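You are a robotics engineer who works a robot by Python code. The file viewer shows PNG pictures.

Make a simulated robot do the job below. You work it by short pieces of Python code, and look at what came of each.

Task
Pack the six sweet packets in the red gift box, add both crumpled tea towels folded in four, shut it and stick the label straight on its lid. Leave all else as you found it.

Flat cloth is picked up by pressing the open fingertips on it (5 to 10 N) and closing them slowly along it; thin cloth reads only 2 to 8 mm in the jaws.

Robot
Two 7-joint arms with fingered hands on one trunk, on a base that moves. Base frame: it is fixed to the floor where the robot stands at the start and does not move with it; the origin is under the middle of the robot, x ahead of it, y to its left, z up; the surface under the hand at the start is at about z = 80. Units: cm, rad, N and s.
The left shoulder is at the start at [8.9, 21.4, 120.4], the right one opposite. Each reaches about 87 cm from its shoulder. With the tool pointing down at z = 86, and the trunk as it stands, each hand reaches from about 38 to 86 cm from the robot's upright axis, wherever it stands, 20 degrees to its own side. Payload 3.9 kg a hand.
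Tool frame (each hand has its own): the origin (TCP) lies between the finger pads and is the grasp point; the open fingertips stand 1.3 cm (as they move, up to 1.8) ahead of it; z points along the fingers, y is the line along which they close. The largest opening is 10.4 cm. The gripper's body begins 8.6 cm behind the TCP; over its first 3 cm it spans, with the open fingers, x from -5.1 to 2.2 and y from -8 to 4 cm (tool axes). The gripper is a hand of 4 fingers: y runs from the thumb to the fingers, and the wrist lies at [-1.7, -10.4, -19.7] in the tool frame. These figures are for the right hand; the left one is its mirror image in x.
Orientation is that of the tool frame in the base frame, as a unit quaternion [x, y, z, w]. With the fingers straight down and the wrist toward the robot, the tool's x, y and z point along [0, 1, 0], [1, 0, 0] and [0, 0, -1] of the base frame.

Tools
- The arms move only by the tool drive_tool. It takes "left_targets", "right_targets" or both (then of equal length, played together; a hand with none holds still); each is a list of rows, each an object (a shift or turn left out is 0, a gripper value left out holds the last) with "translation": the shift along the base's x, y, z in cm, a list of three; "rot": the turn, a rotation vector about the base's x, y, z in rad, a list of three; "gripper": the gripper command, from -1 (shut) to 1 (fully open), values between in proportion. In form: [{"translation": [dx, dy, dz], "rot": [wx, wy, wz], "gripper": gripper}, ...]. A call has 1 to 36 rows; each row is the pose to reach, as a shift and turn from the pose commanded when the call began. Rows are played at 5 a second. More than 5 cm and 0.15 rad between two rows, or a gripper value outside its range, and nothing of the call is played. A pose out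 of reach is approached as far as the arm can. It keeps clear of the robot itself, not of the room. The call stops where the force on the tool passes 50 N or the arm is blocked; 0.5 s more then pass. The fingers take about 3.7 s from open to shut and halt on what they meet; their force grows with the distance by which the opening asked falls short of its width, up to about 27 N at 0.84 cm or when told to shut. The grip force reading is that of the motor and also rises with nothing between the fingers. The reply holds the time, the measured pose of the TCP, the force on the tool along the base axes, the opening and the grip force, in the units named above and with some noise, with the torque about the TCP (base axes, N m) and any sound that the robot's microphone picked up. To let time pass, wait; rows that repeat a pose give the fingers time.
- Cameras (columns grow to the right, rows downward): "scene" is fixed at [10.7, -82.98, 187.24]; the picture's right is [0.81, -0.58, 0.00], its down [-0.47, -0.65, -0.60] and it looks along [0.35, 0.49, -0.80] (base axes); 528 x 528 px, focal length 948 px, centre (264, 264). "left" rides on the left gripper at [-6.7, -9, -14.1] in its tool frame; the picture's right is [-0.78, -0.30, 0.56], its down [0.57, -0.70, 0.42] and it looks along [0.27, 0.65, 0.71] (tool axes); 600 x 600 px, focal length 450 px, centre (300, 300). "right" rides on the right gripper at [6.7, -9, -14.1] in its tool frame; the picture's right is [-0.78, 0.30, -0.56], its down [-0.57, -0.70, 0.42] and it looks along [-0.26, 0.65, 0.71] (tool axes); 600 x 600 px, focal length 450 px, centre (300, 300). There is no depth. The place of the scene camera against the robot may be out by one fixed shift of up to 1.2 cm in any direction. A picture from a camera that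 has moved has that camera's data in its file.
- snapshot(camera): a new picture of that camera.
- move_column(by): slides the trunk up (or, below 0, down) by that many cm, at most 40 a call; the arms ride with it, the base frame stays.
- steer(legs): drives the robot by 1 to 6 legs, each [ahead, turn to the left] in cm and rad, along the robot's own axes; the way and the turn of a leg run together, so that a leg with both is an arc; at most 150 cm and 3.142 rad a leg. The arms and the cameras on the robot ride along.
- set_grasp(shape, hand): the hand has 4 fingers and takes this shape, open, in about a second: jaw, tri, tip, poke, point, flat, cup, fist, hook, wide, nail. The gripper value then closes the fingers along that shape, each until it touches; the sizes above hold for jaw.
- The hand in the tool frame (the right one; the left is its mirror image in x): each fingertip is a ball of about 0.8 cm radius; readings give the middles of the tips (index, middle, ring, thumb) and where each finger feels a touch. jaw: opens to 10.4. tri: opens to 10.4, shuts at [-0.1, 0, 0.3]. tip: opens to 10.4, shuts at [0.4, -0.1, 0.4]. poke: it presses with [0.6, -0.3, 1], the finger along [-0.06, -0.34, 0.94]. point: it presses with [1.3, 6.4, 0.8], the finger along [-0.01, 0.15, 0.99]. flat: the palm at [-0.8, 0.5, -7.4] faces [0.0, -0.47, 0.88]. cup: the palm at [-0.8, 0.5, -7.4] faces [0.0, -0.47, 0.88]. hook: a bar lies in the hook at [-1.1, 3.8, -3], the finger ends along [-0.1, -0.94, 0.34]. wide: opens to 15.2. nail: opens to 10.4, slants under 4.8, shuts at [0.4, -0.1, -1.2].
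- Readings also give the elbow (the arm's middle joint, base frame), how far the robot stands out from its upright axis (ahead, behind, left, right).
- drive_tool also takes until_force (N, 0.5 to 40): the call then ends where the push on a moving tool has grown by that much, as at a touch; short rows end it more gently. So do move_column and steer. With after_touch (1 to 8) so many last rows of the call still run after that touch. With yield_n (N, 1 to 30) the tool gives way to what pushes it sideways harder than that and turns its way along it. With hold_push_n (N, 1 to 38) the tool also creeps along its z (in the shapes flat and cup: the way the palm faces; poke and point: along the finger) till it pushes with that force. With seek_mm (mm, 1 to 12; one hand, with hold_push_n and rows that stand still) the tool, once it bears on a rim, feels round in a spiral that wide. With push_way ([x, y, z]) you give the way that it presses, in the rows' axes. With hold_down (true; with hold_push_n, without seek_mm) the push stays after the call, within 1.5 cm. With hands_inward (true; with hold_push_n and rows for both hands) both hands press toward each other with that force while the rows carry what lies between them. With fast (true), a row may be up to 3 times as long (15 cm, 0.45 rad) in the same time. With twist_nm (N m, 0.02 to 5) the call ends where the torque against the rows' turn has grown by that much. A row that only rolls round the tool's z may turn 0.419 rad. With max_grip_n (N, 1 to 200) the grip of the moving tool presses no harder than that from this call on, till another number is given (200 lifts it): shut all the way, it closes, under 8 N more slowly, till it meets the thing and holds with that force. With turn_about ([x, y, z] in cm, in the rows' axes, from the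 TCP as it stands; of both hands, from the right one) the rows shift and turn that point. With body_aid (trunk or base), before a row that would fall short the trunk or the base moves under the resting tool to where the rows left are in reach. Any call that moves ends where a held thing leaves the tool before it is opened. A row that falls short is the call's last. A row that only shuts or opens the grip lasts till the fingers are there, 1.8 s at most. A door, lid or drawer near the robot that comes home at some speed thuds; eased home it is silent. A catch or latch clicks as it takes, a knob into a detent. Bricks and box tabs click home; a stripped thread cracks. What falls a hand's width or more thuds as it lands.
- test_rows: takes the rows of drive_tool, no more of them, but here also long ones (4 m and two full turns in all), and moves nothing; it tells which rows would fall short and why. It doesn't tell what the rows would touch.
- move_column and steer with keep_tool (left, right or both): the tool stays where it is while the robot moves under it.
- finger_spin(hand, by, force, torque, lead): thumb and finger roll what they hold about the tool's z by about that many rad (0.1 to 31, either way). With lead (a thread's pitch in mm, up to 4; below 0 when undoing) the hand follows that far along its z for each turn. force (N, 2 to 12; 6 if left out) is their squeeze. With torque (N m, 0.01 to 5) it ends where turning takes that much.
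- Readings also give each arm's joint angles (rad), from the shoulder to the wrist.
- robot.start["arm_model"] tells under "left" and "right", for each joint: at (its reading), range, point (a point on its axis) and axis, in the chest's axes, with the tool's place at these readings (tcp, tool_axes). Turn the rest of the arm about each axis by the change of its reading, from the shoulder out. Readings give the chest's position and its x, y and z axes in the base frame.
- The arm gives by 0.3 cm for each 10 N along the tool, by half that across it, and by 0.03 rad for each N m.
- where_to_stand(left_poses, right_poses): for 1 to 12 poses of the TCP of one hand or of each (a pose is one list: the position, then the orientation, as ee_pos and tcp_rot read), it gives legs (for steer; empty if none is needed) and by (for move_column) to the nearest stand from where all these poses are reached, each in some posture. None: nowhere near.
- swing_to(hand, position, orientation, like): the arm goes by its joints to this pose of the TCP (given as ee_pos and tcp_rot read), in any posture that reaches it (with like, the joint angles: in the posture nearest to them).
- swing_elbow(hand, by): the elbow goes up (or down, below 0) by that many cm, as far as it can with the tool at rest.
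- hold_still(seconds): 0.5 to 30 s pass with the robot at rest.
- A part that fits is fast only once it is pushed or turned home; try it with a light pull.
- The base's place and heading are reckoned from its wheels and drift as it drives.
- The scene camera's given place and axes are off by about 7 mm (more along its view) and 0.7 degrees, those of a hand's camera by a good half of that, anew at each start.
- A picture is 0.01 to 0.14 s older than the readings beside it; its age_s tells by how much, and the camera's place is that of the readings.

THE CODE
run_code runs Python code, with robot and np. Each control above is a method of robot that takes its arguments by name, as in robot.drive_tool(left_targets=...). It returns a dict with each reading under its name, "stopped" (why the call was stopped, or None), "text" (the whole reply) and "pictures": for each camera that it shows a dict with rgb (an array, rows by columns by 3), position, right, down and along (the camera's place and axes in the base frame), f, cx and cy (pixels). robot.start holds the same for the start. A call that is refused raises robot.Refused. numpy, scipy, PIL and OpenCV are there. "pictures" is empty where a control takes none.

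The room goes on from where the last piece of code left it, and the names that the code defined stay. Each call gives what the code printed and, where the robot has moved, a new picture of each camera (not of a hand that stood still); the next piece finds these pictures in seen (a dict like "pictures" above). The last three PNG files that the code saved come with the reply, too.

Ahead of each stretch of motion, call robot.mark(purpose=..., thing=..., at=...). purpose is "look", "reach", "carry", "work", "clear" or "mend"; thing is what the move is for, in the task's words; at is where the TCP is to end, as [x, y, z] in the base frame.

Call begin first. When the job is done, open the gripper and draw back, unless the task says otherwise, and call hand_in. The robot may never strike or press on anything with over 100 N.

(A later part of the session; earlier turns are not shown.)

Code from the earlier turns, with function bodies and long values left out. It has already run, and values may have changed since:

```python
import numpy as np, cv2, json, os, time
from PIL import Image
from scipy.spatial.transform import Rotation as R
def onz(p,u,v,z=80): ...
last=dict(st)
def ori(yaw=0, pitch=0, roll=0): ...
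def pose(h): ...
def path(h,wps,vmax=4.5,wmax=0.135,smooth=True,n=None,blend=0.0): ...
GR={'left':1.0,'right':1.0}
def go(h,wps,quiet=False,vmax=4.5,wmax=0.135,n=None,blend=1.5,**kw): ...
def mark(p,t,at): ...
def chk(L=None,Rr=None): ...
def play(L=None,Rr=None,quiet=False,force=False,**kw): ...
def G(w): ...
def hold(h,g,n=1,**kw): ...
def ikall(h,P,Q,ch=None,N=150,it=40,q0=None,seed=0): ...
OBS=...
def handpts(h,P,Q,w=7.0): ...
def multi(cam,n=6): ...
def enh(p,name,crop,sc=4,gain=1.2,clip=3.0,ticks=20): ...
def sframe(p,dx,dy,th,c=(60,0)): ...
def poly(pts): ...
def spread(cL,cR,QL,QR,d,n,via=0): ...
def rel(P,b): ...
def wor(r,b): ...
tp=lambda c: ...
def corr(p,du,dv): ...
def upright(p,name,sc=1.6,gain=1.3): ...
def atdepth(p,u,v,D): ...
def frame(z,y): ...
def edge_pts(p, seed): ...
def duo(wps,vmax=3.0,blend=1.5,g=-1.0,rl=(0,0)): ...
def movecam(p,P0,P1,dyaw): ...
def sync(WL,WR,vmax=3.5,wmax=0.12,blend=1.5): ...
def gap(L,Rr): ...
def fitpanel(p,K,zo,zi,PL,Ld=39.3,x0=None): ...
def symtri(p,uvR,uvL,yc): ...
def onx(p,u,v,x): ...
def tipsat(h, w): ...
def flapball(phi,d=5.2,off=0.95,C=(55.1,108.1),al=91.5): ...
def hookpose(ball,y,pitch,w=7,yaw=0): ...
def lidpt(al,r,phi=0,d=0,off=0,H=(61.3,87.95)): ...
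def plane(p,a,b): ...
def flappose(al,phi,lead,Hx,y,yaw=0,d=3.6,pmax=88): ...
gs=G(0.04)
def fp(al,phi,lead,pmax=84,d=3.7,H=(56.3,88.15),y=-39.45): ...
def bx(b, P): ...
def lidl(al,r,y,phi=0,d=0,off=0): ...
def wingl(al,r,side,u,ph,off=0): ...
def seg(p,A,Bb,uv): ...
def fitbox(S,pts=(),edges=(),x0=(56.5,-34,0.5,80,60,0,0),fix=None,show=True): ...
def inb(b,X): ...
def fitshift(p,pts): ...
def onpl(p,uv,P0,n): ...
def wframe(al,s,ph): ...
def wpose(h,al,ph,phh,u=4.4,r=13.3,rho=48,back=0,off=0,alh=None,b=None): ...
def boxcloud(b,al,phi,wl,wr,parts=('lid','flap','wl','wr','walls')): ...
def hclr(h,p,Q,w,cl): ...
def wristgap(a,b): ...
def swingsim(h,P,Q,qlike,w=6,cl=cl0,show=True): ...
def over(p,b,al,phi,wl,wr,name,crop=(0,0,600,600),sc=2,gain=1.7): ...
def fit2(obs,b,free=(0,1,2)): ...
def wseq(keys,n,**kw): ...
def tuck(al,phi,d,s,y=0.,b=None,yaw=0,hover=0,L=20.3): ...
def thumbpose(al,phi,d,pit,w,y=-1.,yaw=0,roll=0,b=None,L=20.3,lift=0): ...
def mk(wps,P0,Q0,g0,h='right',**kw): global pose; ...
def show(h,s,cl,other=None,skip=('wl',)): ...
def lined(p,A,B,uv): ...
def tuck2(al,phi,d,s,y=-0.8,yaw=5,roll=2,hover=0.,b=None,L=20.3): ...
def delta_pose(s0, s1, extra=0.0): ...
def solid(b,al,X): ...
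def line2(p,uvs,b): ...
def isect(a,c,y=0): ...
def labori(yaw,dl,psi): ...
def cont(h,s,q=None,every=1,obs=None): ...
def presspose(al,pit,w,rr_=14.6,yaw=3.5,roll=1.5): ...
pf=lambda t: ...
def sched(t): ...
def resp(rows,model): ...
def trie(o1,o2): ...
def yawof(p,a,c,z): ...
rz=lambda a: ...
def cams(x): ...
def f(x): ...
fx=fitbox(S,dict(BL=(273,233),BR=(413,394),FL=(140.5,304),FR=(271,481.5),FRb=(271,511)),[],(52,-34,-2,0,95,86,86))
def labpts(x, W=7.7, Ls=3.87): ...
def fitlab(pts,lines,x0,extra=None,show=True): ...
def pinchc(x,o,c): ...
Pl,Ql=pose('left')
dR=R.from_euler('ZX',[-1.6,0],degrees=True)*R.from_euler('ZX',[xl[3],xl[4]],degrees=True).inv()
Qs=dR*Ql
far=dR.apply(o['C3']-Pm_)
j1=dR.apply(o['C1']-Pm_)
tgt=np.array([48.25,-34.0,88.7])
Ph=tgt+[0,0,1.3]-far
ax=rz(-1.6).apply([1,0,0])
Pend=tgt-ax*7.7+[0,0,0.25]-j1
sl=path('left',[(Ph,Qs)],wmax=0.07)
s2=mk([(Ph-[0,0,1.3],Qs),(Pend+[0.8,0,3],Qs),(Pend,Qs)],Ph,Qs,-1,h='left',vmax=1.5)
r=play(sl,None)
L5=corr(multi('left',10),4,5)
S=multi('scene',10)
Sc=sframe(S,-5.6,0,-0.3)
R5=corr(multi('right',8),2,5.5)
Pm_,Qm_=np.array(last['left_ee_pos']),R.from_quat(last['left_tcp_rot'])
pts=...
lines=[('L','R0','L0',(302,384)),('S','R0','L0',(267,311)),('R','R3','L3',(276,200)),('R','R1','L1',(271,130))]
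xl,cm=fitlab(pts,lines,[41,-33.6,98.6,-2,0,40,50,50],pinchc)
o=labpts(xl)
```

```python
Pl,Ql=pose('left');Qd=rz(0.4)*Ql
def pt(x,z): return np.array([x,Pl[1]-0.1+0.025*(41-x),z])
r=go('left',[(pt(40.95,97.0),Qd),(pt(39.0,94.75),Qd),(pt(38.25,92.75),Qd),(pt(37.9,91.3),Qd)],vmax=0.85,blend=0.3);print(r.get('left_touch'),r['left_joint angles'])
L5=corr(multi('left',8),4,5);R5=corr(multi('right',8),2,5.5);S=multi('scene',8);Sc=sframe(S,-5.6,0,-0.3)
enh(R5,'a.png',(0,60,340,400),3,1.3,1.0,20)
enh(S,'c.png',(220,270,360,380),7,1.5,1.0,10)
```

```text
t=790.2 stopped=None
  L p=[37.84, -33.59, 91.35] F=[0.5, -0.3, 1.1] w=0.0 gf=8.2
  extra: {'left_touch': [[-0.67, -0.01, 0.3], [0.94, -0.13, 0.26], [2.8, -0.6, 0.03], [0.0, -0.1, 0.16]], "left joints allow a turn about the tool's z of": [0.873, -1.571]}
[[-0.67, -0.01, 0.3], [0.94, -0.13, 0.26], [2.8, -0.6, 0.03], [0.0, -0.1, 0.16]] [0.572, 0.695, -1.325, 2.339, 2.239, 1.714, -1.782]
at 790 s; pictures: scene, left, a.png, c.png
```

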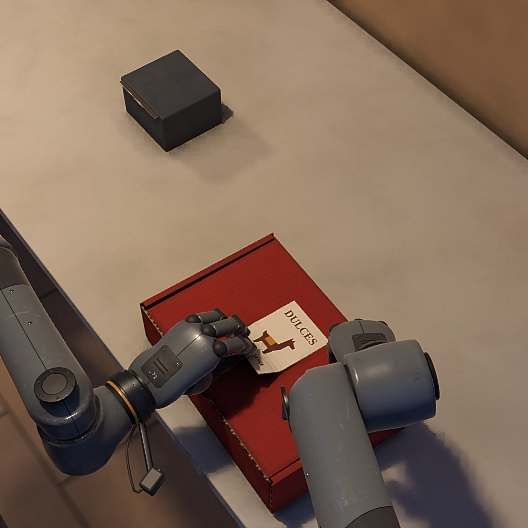

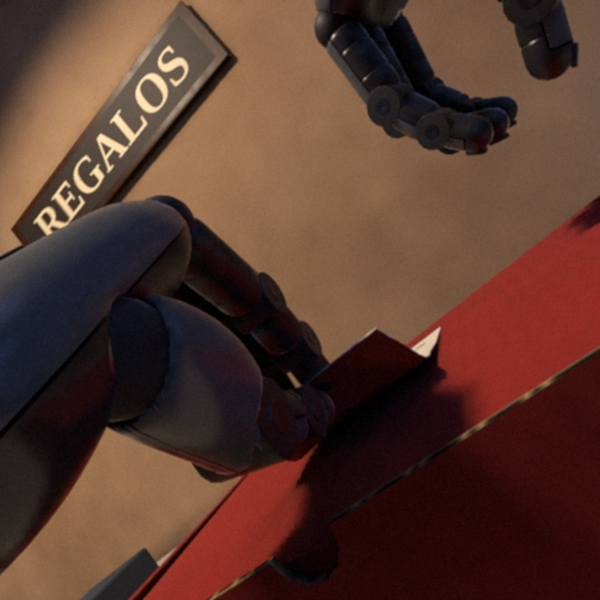

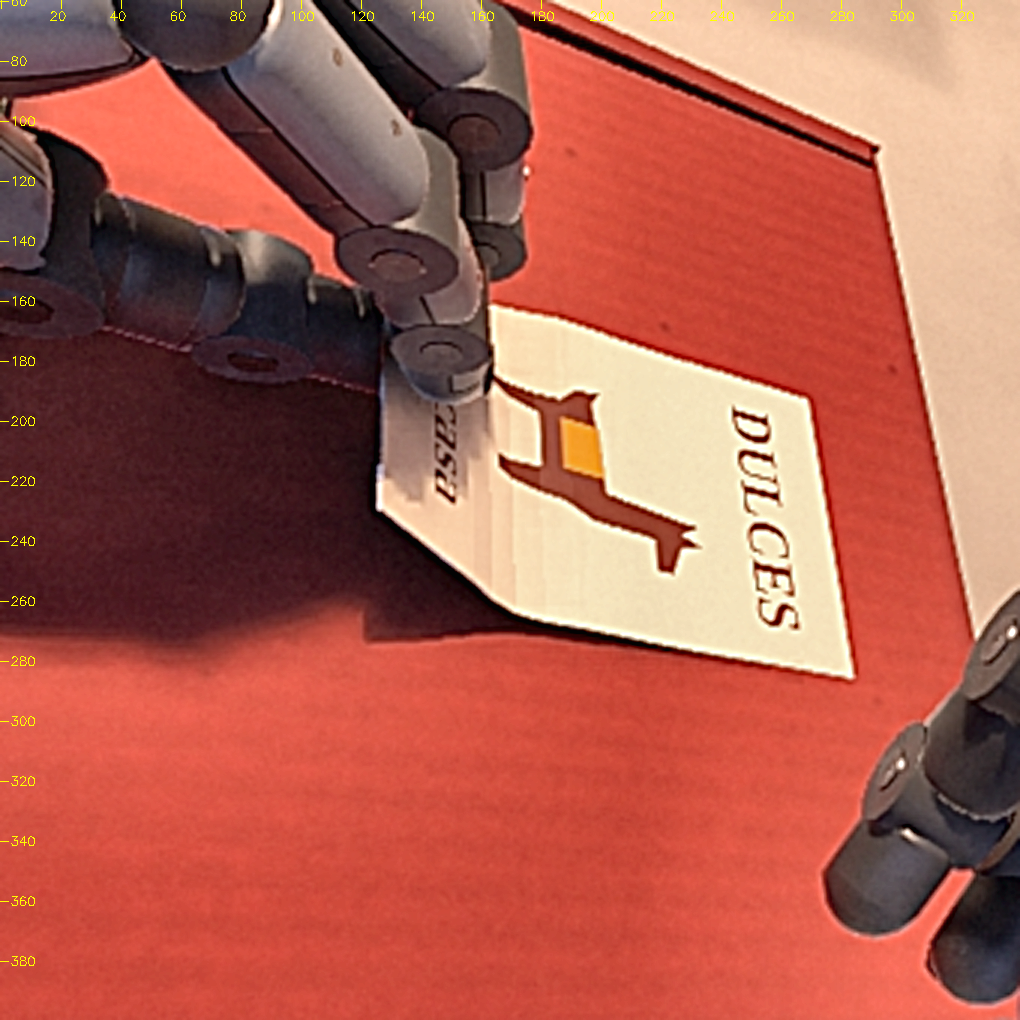

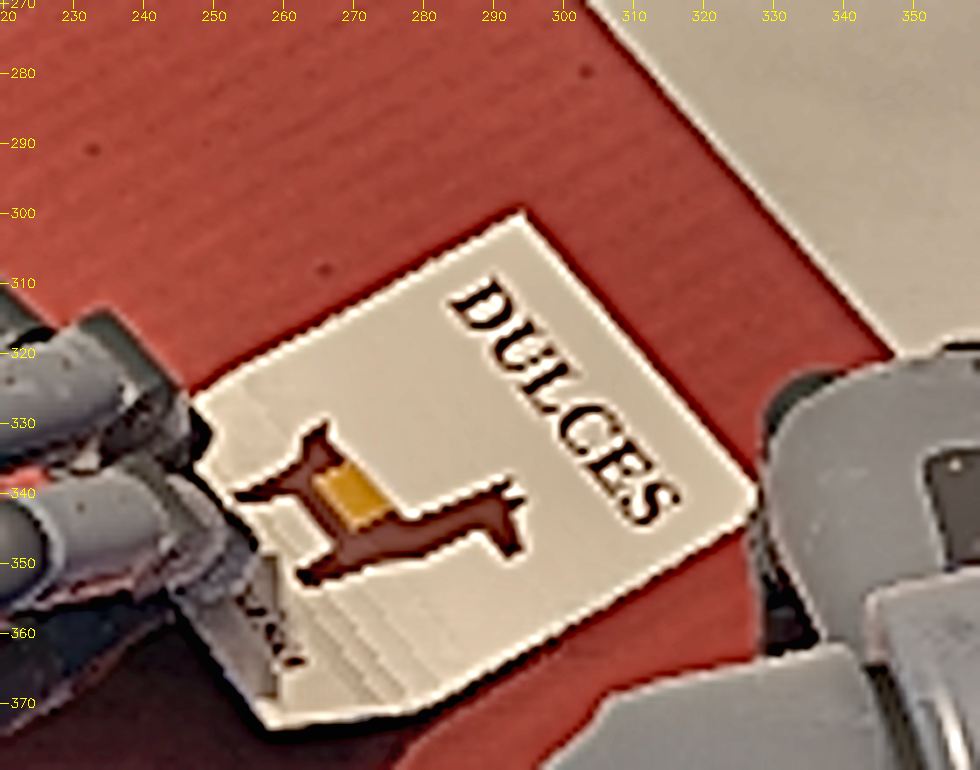

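```python
print('hinge',yawof(R5,(293,120),(324.3,272),88.0)[0],'label far',yawof(R5,(269.5,192),(284,286),88.0),'scene',yawof(Sc,(294,299.5),(327.5,339),88.1))
Qp_=ori(80,-3,-1.5);Pp1=np.array([45.1,-33.9,89.6]);print((Pp1+Qp_.apply([[0.85,2.2,0.42],[-1.1,2.2,0.42],[-3.2,2.2,0.05],[0,-2.25,0.3]])).round(2))
sr=path('right',[(Pp1+[0.2,-2.5,3.0],Qp_,G(2.6)),(Pp1+[0,0,0.45],Qp_,G(2.8))],vmax=2.6,blend=1)
print(gap([(*pose('left'),gs)]*len(sr),sr).min())
mark('work','press the label onto the lid',Pp1)
r=play(None,sr,quiet=True)
r=hold('right',GR['right'],n=6,hold_push_n=15,hold_down=True);print(r.get('right_touch'),r['left_contact_force'])
```

```text
hinge -0.9 label far (-1.3, array([ 47.69, -29.76,  88.  ]), array([ 47.51, -37.5 ,  88.  ])) scene (-1.7, array([ 48.05, -29.23,  88.1 ]), array([ 47.84, -36.39,  88.1 ]))
[[ 44.65 -31.61  89.04]
 [ 46.57 -31.95  89.09]
 [ 48.63 -32.29  89.52]
 [ 44.71 -36.13  89.42]]
4.060662864937939
t=793.8 stopped=None
  R p=[45.12, -33.78, 89.67] F=[-0.5, 0.1, 16.3] w=2.75 gf=0.0
  extra: {'left_mean force': [1.21, -0.82, -0.23], 'left_touch': [[-0.71, -0.08, 0.44], [0.9, -0.16, 0.41], None, [-0.02, -0.13, 0.27]], 'right_mean force': [-0.67, 1.02, 11.75], 'right_still pressing with': 15, 'right_touch': [[1.3, 2.01, 1.23], None, None, None], "right joints allow a turn about the tool's z of": [0.0, -2.793]}
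[[1.3, 2.01, 1.23], None, None, None] [1.8, -0.4, -0.4]
at 794 s; pictures: scene, right
```

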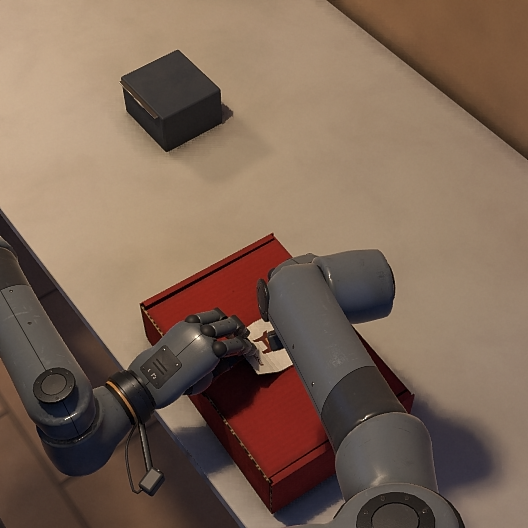

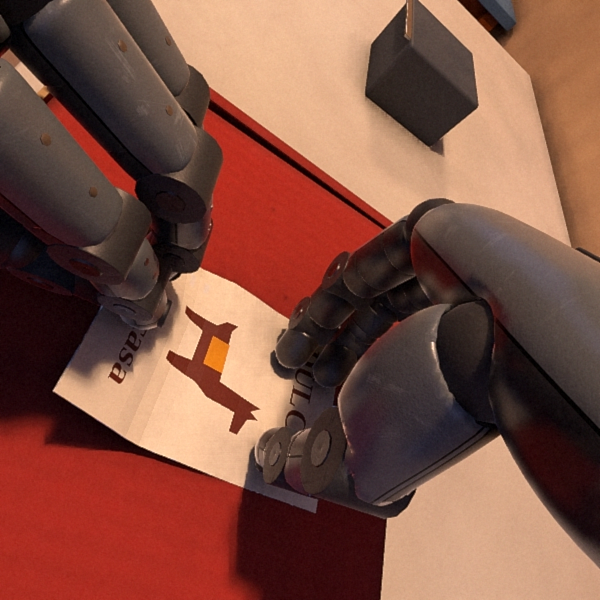

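```python
Pl,Ql=pose('left');up=Ql.apply([0,1,0]);Po=Pl+up*0.85+[0,0,0.1]
mark('clear','label',Po+[-3,0,0.3])
r=play([(Pl+up*0.45,Ql,G(2.0)),(Po,Ql,G(2.0)),(Po,Ql,G(2.0))],None);print(r.get('left_touch'),r['left_fingertips'],r['right_contact_force'])
R5=corr(multi('right',6),2,5.5);enh(R5,'a.png',(0,150,360,560),2.5 if False else 2,1.6,1.0,20)
```

```text
t=795.0 stopped=None
  L p=[38.28, -33.61, 92.22] F=[3.1, -0.5, -0.9] w=2.21 gf=0.0
  extra: {'left_touch': [None, None, None, [-0.04, -1.68, -0.15]], 'right_still pressing with': 15, 'right_touch': [[1.36, 2.09, 1.34], None, None, None], "left joints allow a turn about the tool's z of": [0.873, -1.571]}
[None, None, None, [-0.04, -1.68, -0.15]] [[-0.71, 1.65, 0.39], [1.08, 1.71, 0.42], [3.06, 1.68, 0.04], [0.0, -2.42, 0.33]] [-2.0, -1.6, 16.8]
at 795 s; pictures: scene, left, a.png
```

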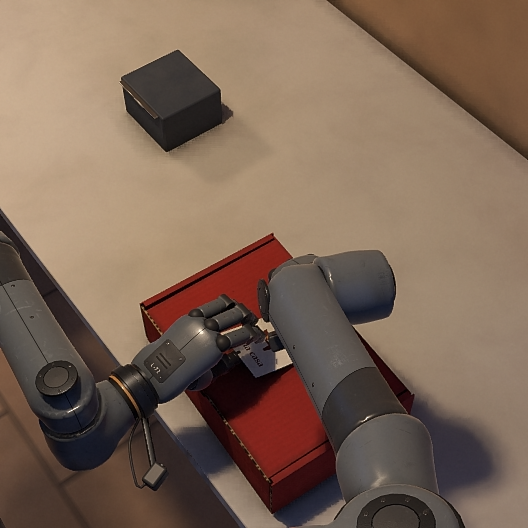

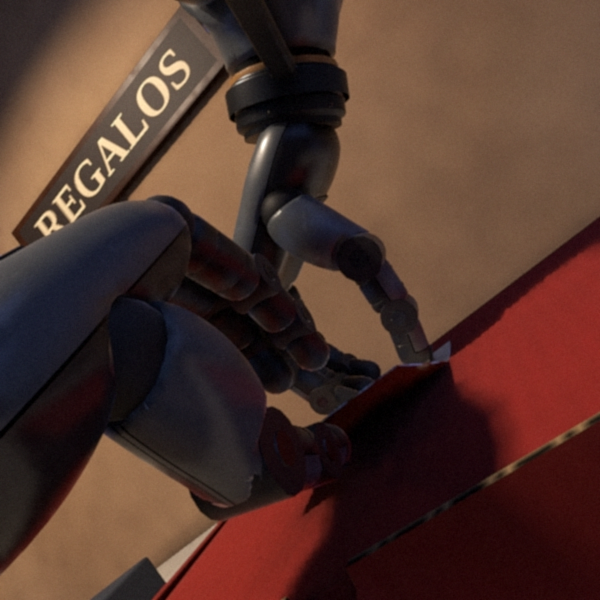

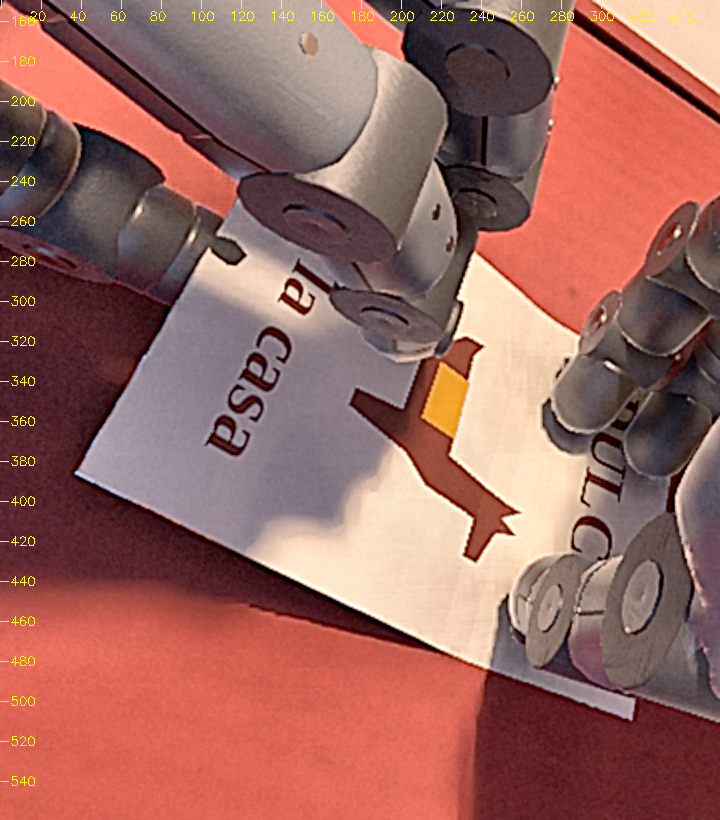

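```python
Pl,Ql=pose('left')
r=go('left',[(Pl+[-2.2,0.1,0.0],Ql)],vmax=0.3,until_force=6);print(r.get('left_touch'),r['left_fingertips'],r['right_contact_force'])
R5=corr(multi('right',6),2,5.5);enh(R5,'a.png',(0,150,360,560),2,1.6,1.0,20)
```

```text
t=796.5 stopped=stopped in row 5 (left hand): the force on the tool changed by as much as was asked; the commanded pose now lies on the row's line, as far along as the tool got
  L p=[37.64, -33.59, 92.17] F=[1.3, -0.9, -0.5] w=1.95 gf=0.1
  extra: {'right_still pressing with': 15, 'right_touch': [[1.36, 2.2, 1.3], None, None, None], "left joints allow a turn about the tool's z of": [0.873, -1.571], 'stopped in row 5 (left hand)': "the force on the tool changed by as much as was asked; the commanded pose now lies on the row's line, as far along as the tool got"}
None [[-0.76, 1.87, 0.46], [1.08, 1.71, 0.42], [3.18, 1.81, -0.06], [0.1, -1.83, 0.3]] [-2.6, -2.7, 15.4]
at 797 s; pictures: scene, left, a.png
```

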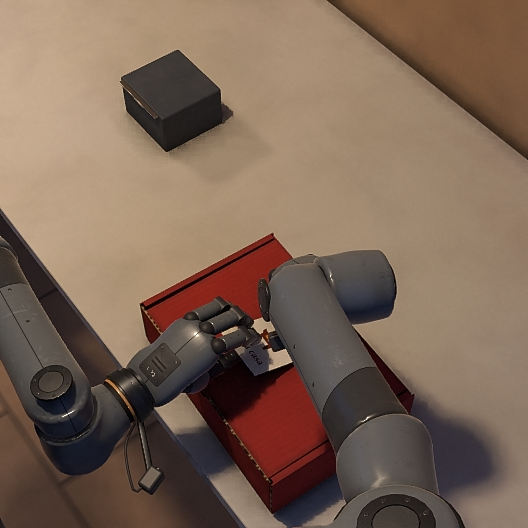

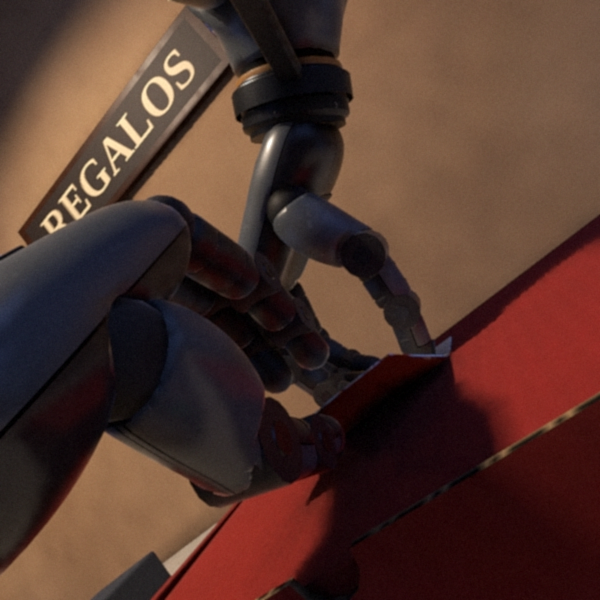

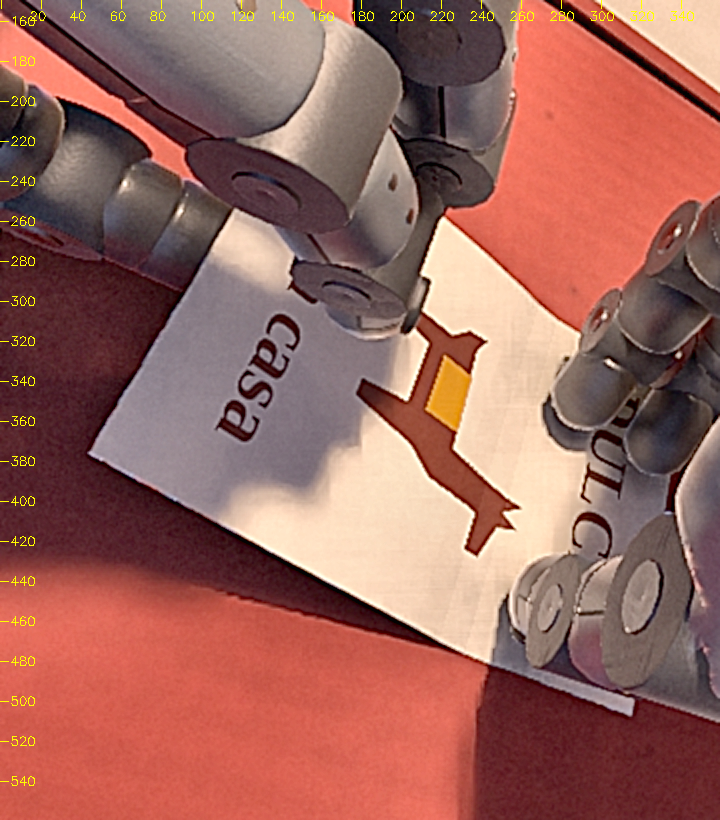

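```python
Pl,Ql=pose('left')
r=go('left',[(Pl+[-2.6,0.1,-0.1],Ql)],vmax=0.5,until_force=4);print(r.get('left_touch'),r['right_contact_force'])
R5=corr(multi('right',6),2,5.5);enh(R5,'a.png',(0,150,360,560),2,1.6,1.0,20)
```

```text
t=798.9 stopped=None
  L p=[35.28, -33.46, 92.01] F=[0.8, -1.0, -0.3] w=1.98 gf=0.0
  extra: {'right_still pressing with': 15, 'right_touch': [[1.26, 2.2, 1.32], None, None, None], "left joints allow a turn about the tool's z of": [0.524, -1.571]}
None [-2.2, -2.5, 15.0]
at 799 s; pictures: scene, left, a.png
```

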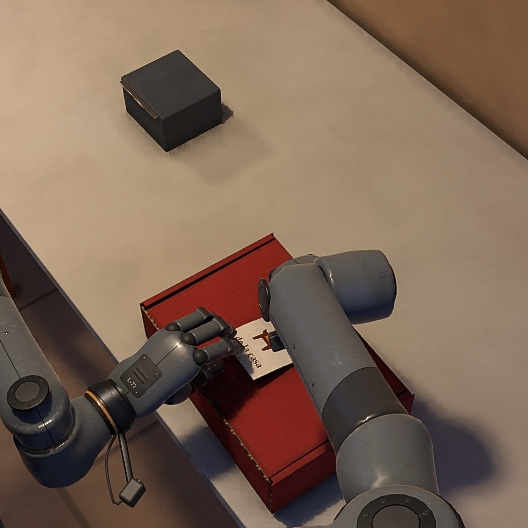

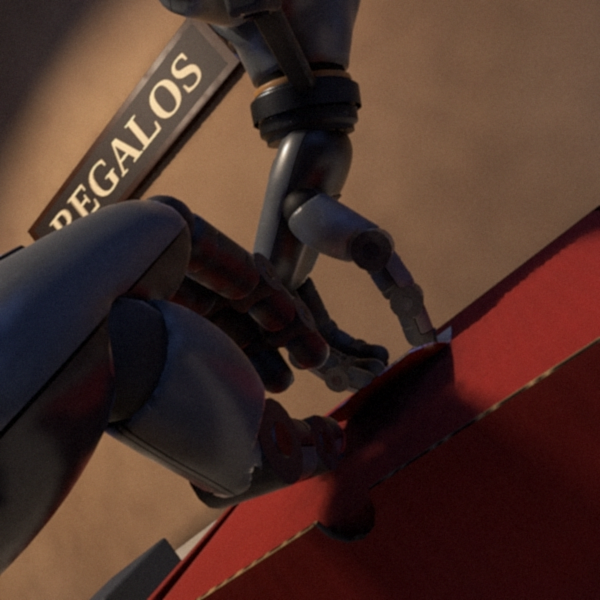

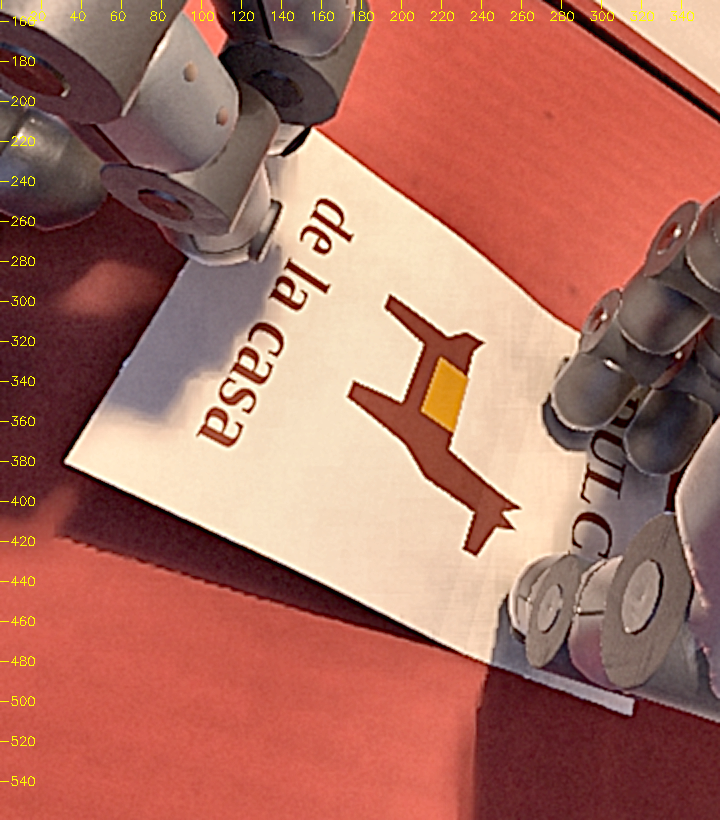

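```python
Pl,Ql=pose('left')
sl=path('left',[(Pl+[-0.2,2.5,2.0],rz(-4)*Ql,G(2.5)),(Pl+[1.5,10,3.0],rz(-22)*Ql,G(4.5)),(np.array([43,-10,95.5]),rz(-50)*Ql,G(8))],vmax=3.3,blend=0.8)
cont('left',sl,every=2,obs={'t':OBS['table'],'b':([31,-50,80],[53,-19,88.7])})
print([round(float((solid((52.6,-34.15,-1.7,88.7),0,X)-rad).min()),1) for X,rad in [handpts('left',p,Q,(g+1)*5.2) for p,Q,g in sl]])
Qp_=ori(80,-0.8,0.5);Pn,Qn=pose('right');Pp2=np.array([41.6,-33.6,89.65])
sr=[(Pn,Qn,GR['right'])]*3+path('right',[(Pn+[-0.5,0,2.0],Qp_),(Pp2+[0,0,2.2],Qp_),(Pp2+[0,0,0.6],Qp_)],vmax=1.2,blend=0.4)
print(len(sl),len(sr));n=max(len(sl),len(sr));sl2=sl+[sl[-1]]*(n-len(sl));sr2=sr+[sr[-1]]*(n-len(sr))
print(gap(sl2,sr2).round(1),chk(sl2,sr2)[0])
```

```text
[ 35.2 -32.1  93.1] 1 [ 0.49  0.77 -1.3   2.47  2.19  1.69 -1.83] [14.  4. 99.] [10.4]
   [ 35.5 -29.2  94.2] 0 [ 0.49  0.77 -1.3   2.47  2.19  1.69 -1.83]  [10.4]
   [ 36.2 -26.1  94.7] 0 [ 0.49  0.77 -1.3   2.47  2.19  1.69 -1.83]  [10.4]
   [ 37.1 -23.1  95. ] 0 [ 0.49  0.77 -1.3   2.47  2.19  1.69 -1.83]  [10.4]
   [ 38.3 -20.1  95.1] 0 [ 0.49  0.77 -1.3   2.47  2.19  1.69 -1.83]  [10.4]
   [ 39.7 -17.2  95.2] 0 [ 0.49  0.77 -1.3   2.47  2.19  1.69 -1.83]  [10.4]
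   [ 41.  -14.2  95.3] 1 [ 0.44  1.8  -1.19  2.41  1.6   0.75 -0.45] [  4.  15. 123.] [14.3]
   [ 43.  -10.   95.5] 1 [ 0.43  1.78 -1.21  2.16  1.12  0.8   0.03] [  4.  15. 122.] [13.7]
[1.7, 2.5, 2.7, 2.6, 2.6, 3.7, 6.2, 9.3, 10.7]
9 10
[ 5.9  5.6  5.5  6.1  6.7  8.2 10.4 13.1 14.7 14.9] False
at 799 s; pictures: scene
```

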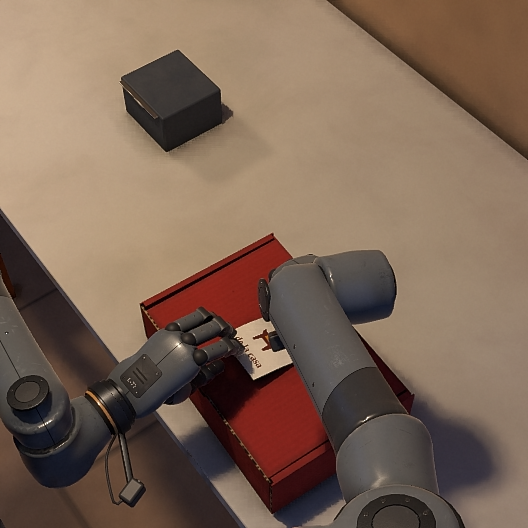

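```python
best=[]
for a1,a2,x2,y2,z2,dp in [(-12,-32,39.5,-25,93.5,0),(-10,-30,40,-24.5,93.2,-6),(-8,-25,40,-24,93,-8),(-15,-40,39.5,-25,93.5,-5),(-5,-20,41,-23,93.2,-8)]:
    ry=R.from_euler('y',dp,degrees=True)
    s_=path('left',[(Pl+[0.3,2.5,1.6],rz(a1)*R.from_euler('y',dp/2,degrees=True)*Ql,G(2.2)),(np.array([x2,y2,z2]),rz(a2)*ry*Ql,G(3)),(np.array([44,-10,94.]),rz(-48)*Ql,G(8))],vmax=3.0,blend=0.6)
    q=np.array(last['left_joint angles']);bad=0;q4=[]
    for p,Q,g in s_:
        qq,m,pts=ikall('left',p,Q,q0=q,it=40)
        if len(qq): q=qq[0];q4.append(q[3])
        else: bad+=1
    lc=np.array([[36.2,-29.9,90.9],[36.1,-33.8,90.9],[40,-29.9,89.9],[36.15,-31.8,90.9]])
    H_=[handpts('left',p,Q,(g+1)*5.2) for p,Q,g in s_]
    print((a1,a2,x2,y2,z2,dp),len(s_),'bad',bad,'q4',round(max(q4),2),'box',round(min((solid((52.6,-34.15,-1.7,88.7),0,X)-rad).min() for X,rad in H_),1),'label',round(min((np.linalg.norm(X[:,None]-lc[None],axis=2).min(1)-rad).min() for X,rad in H_),1),'gap',gap(s_,[(Pn,Qn,GR['right'])]*len(s_)).min().round(1),chk(L=s_)[0]);best.append(s_)
```

```text
(-12, -32, 39.5, -25, 93.5, 0) 11 bad 5 q4 2.46 box 1.2 label 0.7 gap 3.5 True
(-10, -30, 40, -24.5, 93.2, -6) 10 bad 3 q4 2.47 box 1.2 label 0.4 gap 3.3 True
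(-8, -25, 40, -24, 93, -8) 10 bad 2 q4 2.49 box 1.0 label 0.3 gap 3.4 True
(-15, -40, 39.5, -25, 93.5, -5) 12 bad 4 q4 2.46 box 1.1 label 0.4 gap 3.7 True
(-5, -20, 41, -23, 93.2, -8) 10 bad 2 q4 2.49 box 1.2 label 0.2 gap 3.1 True
at 799 s; pictures: scene
```

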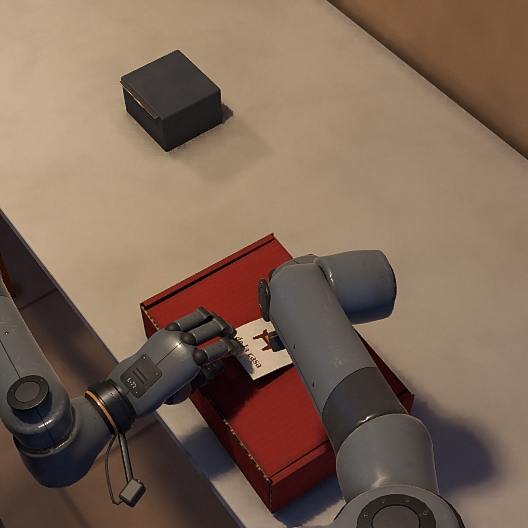

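```python
print(pose('left'),pose('right'),GR)
print(best[0])
```

```text
(array([ 35.28, -33.46,  92.01]), Rotation.from_matrix(array([[-0.08,  0.59,  0.81],
                            [ 0.99, -0.03,  0.11],
                            [ 0.09,  0.81, -0.58]]))) (array([ 45.1 , -33.93,  89.75]), Rotation.from_matrix(array([[-0.99,  0.17,  0.02],
                            [ 0.17,  0.98, -0.04],
                            [-0.02, -0.03, -1.  ]]))) {'left': -0.6153846153846154, 'right': -0.46153846153846156}
[(array([ 35.38, -32.63,  92.54]), Rotation.from_matrix(array([[-0.01,  0.58,  0.81],
                            [ 1.  , -0.07,  0.06],
                            [ 0.09,  0.81, -0.58]])), -0.6026221305533941), (array([ 35.72, -31.04,  93.38]), Rotation.from_matrix(array([[ 0.12,  0.57,  0.81],
                            [ 0.99, -0.14, -0.05],
                            [ 0.09,  0.81, -0.58]])), -0.579417612678446), (array([ 36.85, -29.03,  93.57]), Rotation.from_matrix(array([[ 0.24,  0.55,  0.8 ],
                            [ 0.97, -0.21, -0.15],
                            [ 0.09,  0.81, -0.58]])), -0.5272191198360879), (array([ 38.27, -26.88,  93.53]), Rotation.from_matrix(array([[ 0.36,  0.52,  0.77],
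                            [ 0.93, -0.28, -0.25],
                            [ 0.09,  0.81, -0.58]])), -0.47152827693621296), (array([ 39.53, -24.59,  93.53]), Rotation.from_matrix(array([[ 0.47,  0.48,  0.74],
                            [ 0.88, -0.34, -0.34],
                            [ 0.09,  0.81, -0.58]])), -0.4006764580839967), (array([ 40.41, -21.96,  93.6 ]), Rotation.from_matrix(array([[ 0.51,  0.46,  0.72],
                            [ 0.86, -0.36, -0.37],
                            [ 0.09,  0.81, -0.58]])), -0.22835755963527463), (array([ 41.22, -19.27,  93.69]), Rotation.from_matrix(array([[ 0.55,  0.45,  0.7 ],
                            [ 0.83, -0.38, -0.41],
                            [ 0.09,  0.81, -0.58]])), -0.05603866118655254), (array([ 42.02, -16.59,  93.78]), Rotation.from_matrix(array([[ 0.59,  0.43,  0.68],
                            [ 0.8 , -0.41, -0.44],
                            [ 0.09,  0.81, -0.58]])), 0.1162802372621694), (array([ 42.83, -13.9 ,  93.87]), Rotation.from_matrix(array([[ 0.63,  0.41,  0.66],
                            [ 0.77, -0.43, -0.48],
                            [ 0.09,  0.81, -0.58]])), 0.2885991357108916), (array([ 43.64, -11.21,  93.96]), Rotation.from_matrix(array([[ 0.67,  0.38,  0.63],
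                            [ 0.74, -0.45, -0.51],
                            [ 0.09,  0.81, -0.58]])), 0.4609180341596135), (array([ 44., -10.,  94.]), Rotation.from_matrix(array([[ 0.69,  0.37,  0.62],
                            [ 0.72, -0.45, -0.52],
                            [ 0.09,  0.81, -0.58]])), 0.5384615384615383)]
at 799 s; pictures: none, as the robot has not moved
```

```python
S=multi('scene',4);Lc=multi('left',4);Rc=multi('right',4)
Image.fromarray(np.clip(S['rgb'],0,255).astype(np.uint8)).resize((1056,1056),Image.BICUBIC).save('s.png')
Image.fromarray(np.clip(Lc['rgb'],0,255).astype(np.uint8)).resize((900,900),Image.BICUBIC).save('l.png')
Image.fromarray(np.clip(Rc['rgb'],0,255).astype(np.uint8)).resize((900,900),Image.BICUBIC).save('r.png')
print({k:last[k] for k in last if 'joint' in k or 'force' in k or 'elbow' in k or 'chest' in k})
```

```text
{'left_contact_force': [0.8, -1.0, -0.3], 'left_gripper_force': 0.0, 'left_joint angles': [0.487, 0.684, -1.323, 2.402, 2.15, 1.724, -1.848], 'left_elbow': [14.3, 1.41, 97.19], 'right_contact_force': [-2.2, -2.5, 15.0], 'right_gripper_force': 0.0, 'right_joint angles': [1.525, 0.866, -1.628, 1.843, 1.735, -0.613, -0.255], 'right_elbow': [25.8, -70.6, 122.19], 'chest position': [-8.51, -35.23, 117.8], 'chest axes': [[0.9997, -0.026, 0.0017], [0.026, 0.9997, 0.0006], [-0.0018, -0.0005, 1.0]], "left joints allow a turn about the tool's z of": [0.524, -1.571], "right joints allow a turn about the tool's z of": [0.0, -2.793], 'left_mean force': [1.21, -0.82, -0.23], 'right_mean force': [-0.67, 1.02, 11.75]}
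at 799 s; pictures: s.png, l.png, r.png
```

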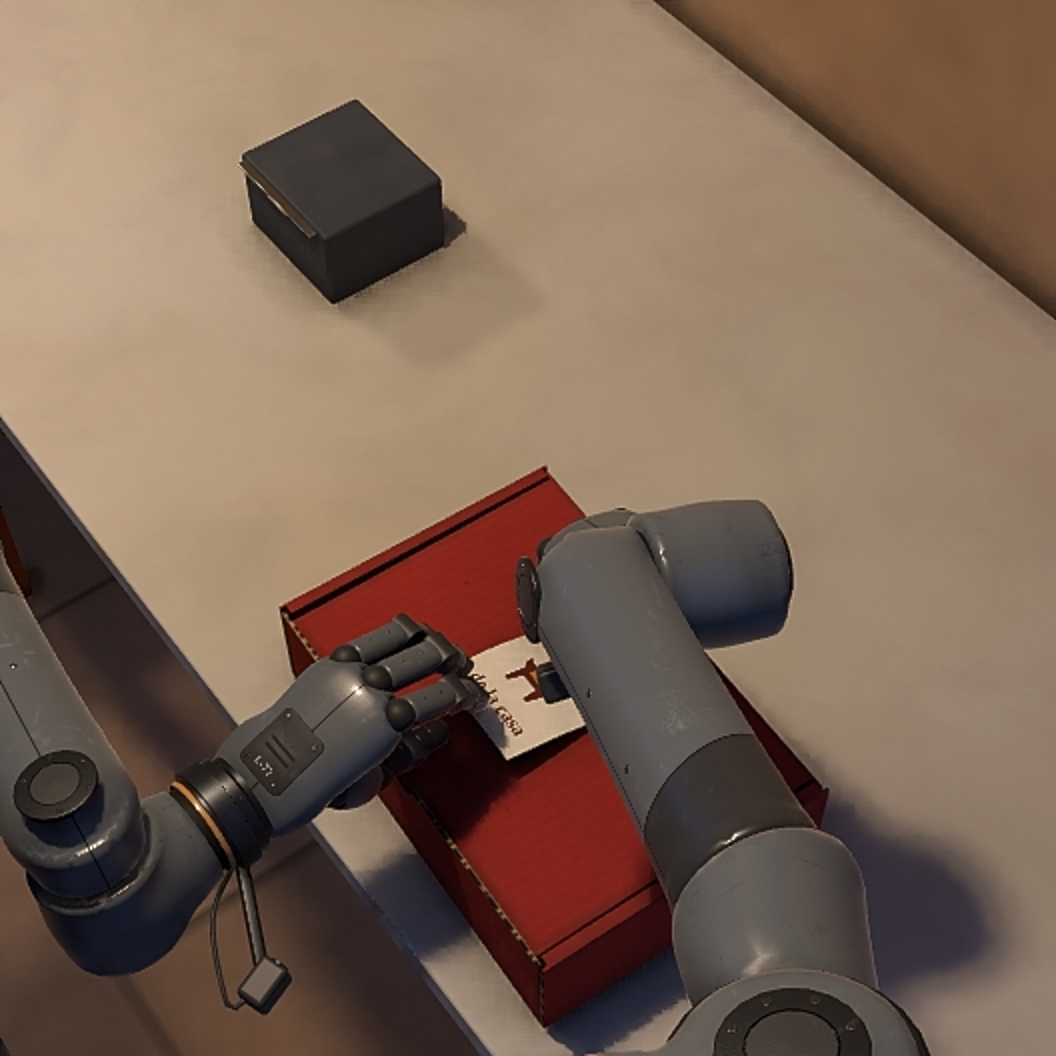

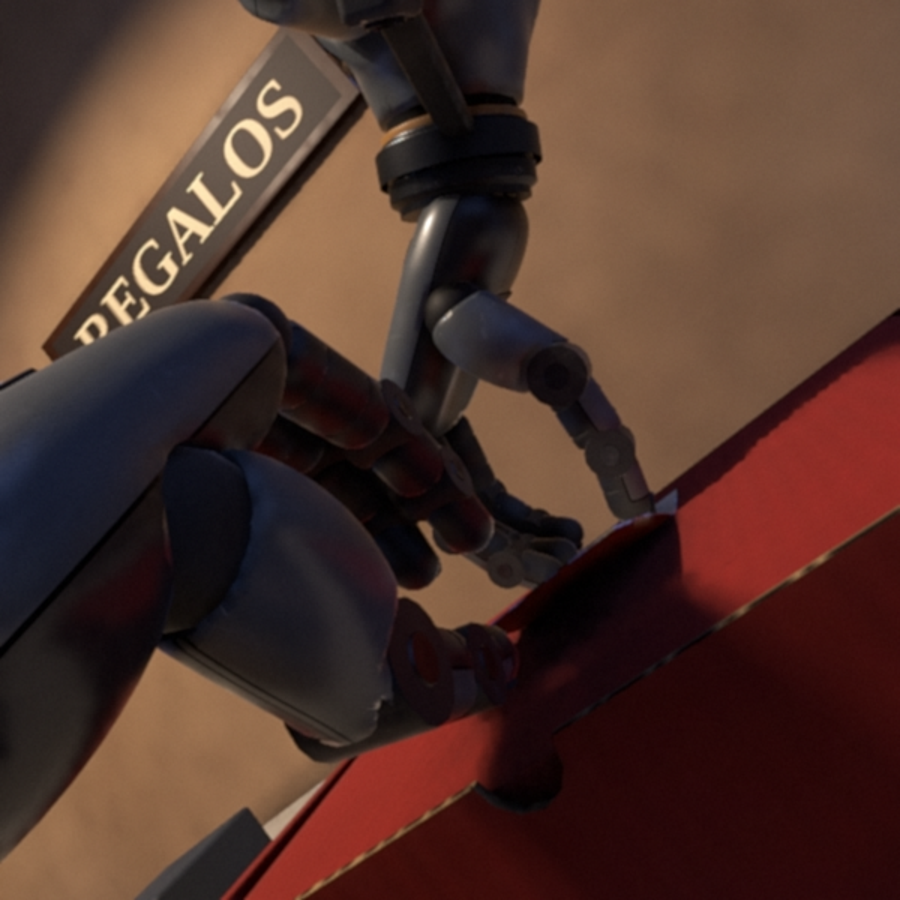

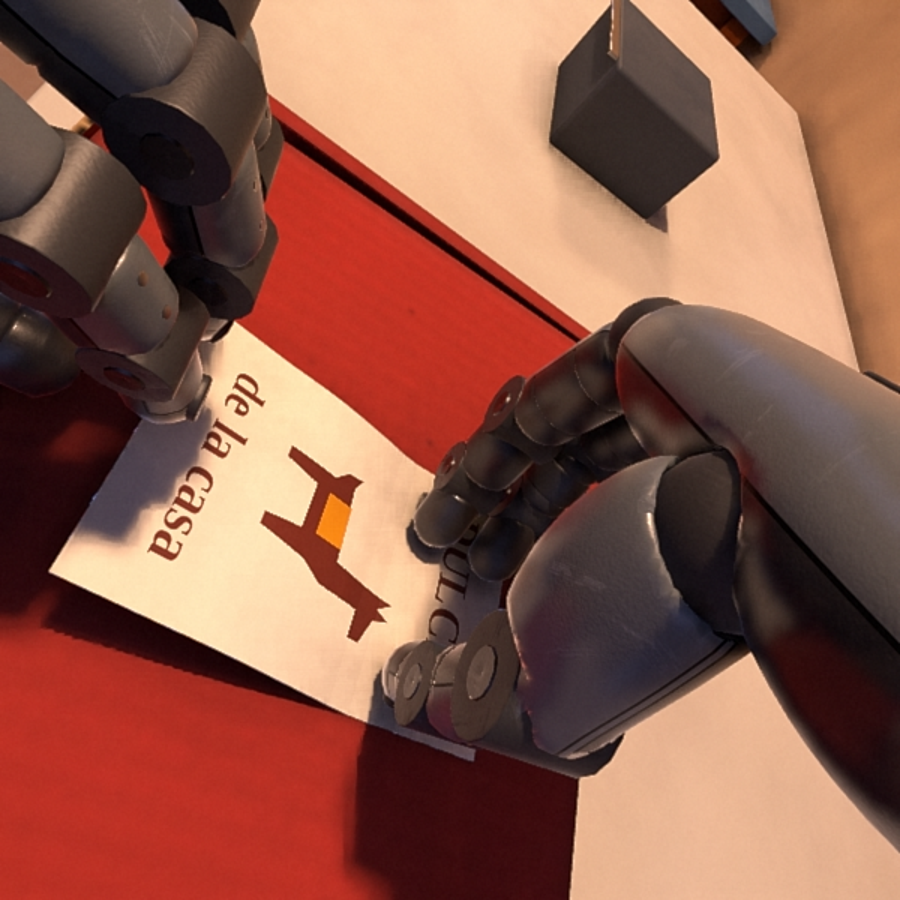

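```python
Pl,Ql=pose('left')
cands=[]
for dz in (2.4,2.0,1.8,1.6):
  for dx in (0.2,0.5):
    for e in [((43,-8,97),-48),((44,-8,96),-48)]:
        wps=[(Pl+[dx,2.5,dz],rz(-12)*Ql,G(2.0)),((39.3,-25,92.2+dz),rz(-32)*Ql,G(3.0)),(e[0],rz(e[1])*Ql,1.0)]
        s=path('left',wps,vmax=3.2,wmax=0.135,blend=0.6)
        ok,t=chk(s,None)
        print(dz,dx,e,len(s),ok,t[:90] if not ok else '')
        if ok: cands.append((dz,dx,e,s))
dz,dx,e,s=cands[0]
Pr,Qr=pose('right')
print(gap(s,[(Pr,Qr,GR['right'])]*len(s)).round(1))
for p,Q,g in s:
    X,r=handpts('left',p,Q,(g+1)*5.2)
    th=p+Q.apply([0,-((g+1)*2.6+0.85),0.3])
    i=np.argmin(X[:,2]-r)
    print(p.round(1),'thumb',th.round(1),'lowest',X[i].round(1),(X[i,2]-r[i]).round(1))
```

```text
2.4 0.2 ((43, -8, 97), -48) 11 True 
2.4 0.2 ((44, -8, 96), -48) 11 True 
2.4 0.5 ((43, -8, 97), -48) 11 True 
2.4 0.5 ((44, -8, 96), -48) 11 True 
2.0 0.2 ((43, -8, 97), -48) 11 True 
2.0 0.2 ((44, -8, 96), -48) 11 True 
2.0 0.5 ((43, -8, 97), -48) 11 True 
2.0 0.5 ((44, -8, 96), -48) 11 True 
1.8 0.2 ((43, -8, 97), -48) 11 True 
1.8 0.2 ((44, -8, 96), -48) 11 True 
1.8 0.5 ((43, -8, 97), -48) 11 True 
1.8 0.5 ((44, -8, 96), -48) 11 True 
1.6 0.2 ((43, -8, 97), -48) 11 True 
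1.6 0.2 ((44, -8, 96), -48) 11 True 
1.6 0.5 ((43, -8, 97), -48) 11 True 
1.6 0.5 ((44, -8, 96), -48) 11 True 
[ 5.7  5.6  4.8  4.1  4.3  5.9  8.2 10.7 13.2 15.7 16.9]
[ 35.3 -32.6  92.8] thumb [ 34.5 -32.5  91.2] lowest [ 34.5 -32.5  91.2] 90.4
[ 35.7 -31.   94.1] thumb [ 34.8 -30.7  92.4] lowest [ 34.9 -30.7  92.5] 91.7
[ 36.8 -28.9  94.5] thumb [ 35.9 -28.5  92.7] lowest [ 36.  -28.5  92.7] 91.9
[ 38.2 -26.7  94.5] thumb [ 37.3 -26.1  92.6] lowest [ 37.4 -26.1  92.6] 91.8
[ 39.4 -24.2  94.7] thumb [ 38.4 -23.4  92.5] lowest [ 38.4 -23.5  92.6] 91.8
[ 40.1 -21.3  95.1] thumb [ 38.9 -20.2  92.4] lowest [ 38.9 -20.3  92.4] 91.6
[ 40.8 -18.3  95.5] thumb [ 39.3 -16.9  92.3] lowest [ 39.3 -17.   92.3] 91.5
[ 41.4 -15.3  96. ] thumb [ 39.7 -13.6  92.2] lowest [ 39.7 -13.6  92.2] 91.4
[ 42.1 -12.3  96.4] thumb [ 40.2 -10.3  92.1] lowest [ 40.2 -10.3  92.1] 91.3
[42.7 -9.3 96.8] thumb [40.7 -6.9 92. ] lowest [40.7 -6.9 92. ] 91.2
[43. -8. 97.] thumb [40.9 -5.4 91.9] lowest [40.9 -5.4 92. ] 91.2
at 799 s; pictures: scene
```

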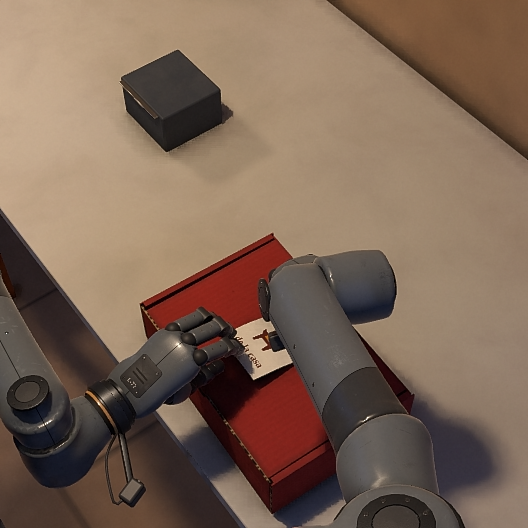

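```python
mark('clear','label',[43,-8,97])
r=play(L=s)
print(r['text'][:900])
```

```text
t=802.2 stopped=None
  L p=[42.87, -7.97, 97.02] F=[1.1, -0.9, 0.2] w=9.02 gf=0.0
  extra: {'right_still pressing with': 15, 'right_touch': [[1.35, 2.21, 1.27], [-0.71, 1.98, 1.29], None, None], "left joints allow a turn about the tool's z of": [4.363, -1.222]}
time_s: 802.2
left_ee_pos: [42.87, -7.97, 97.02]
left_tcp_rot: [0.827, 0.33, 0.213, 0.402]
left_contact_force: [1.1, -0.9, 0.2]
left_torque: [0.0, 0.04, -0.07]
left_gripper_width: 9.02
left_gripper_force: 0.0
left_shape: jaw
left_fingertips: [[-1.14, 5.14, 0.31], [1.13, 5.34, 0.37], [3.38, 5.23, 0.15], [-0.02, -5.21, 0.33]]
left_joint angles: [1.449, 1.845, -2.292, 2.171, 1.143, 0.883, 0.026]
left_elbow: [4.7, 14.5, 125.81]
right_ee_pos: [45.1, -33.93, 89.7]
right_tcp_rot: [0.086, 0.996, -0.019, 0.011]
right_contact_force: [-1.5, -1.8, 14.0]
right_still pressing with: 15
right_torque: [0.22, 0.0, -0.02]
right_gripper_width: 2.88
right_gripper_force: 0.1
right_shape: jaw
right_fingertips: [[0.92, 2.18, 0.43], [-1.07, 2.2, 0.36], [-3.12, 2.17, 0.06], [0.05, -2.27, 0.3]]
right_touch: [[1.35, 2.21, 1.27], [-0.71, 1.98, 1.29], -, -]
right_joint angles: [1.525, 0.866, -1.63, 1.843, 1.731, -0.6
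at 802 s; pictures: scene, left
```

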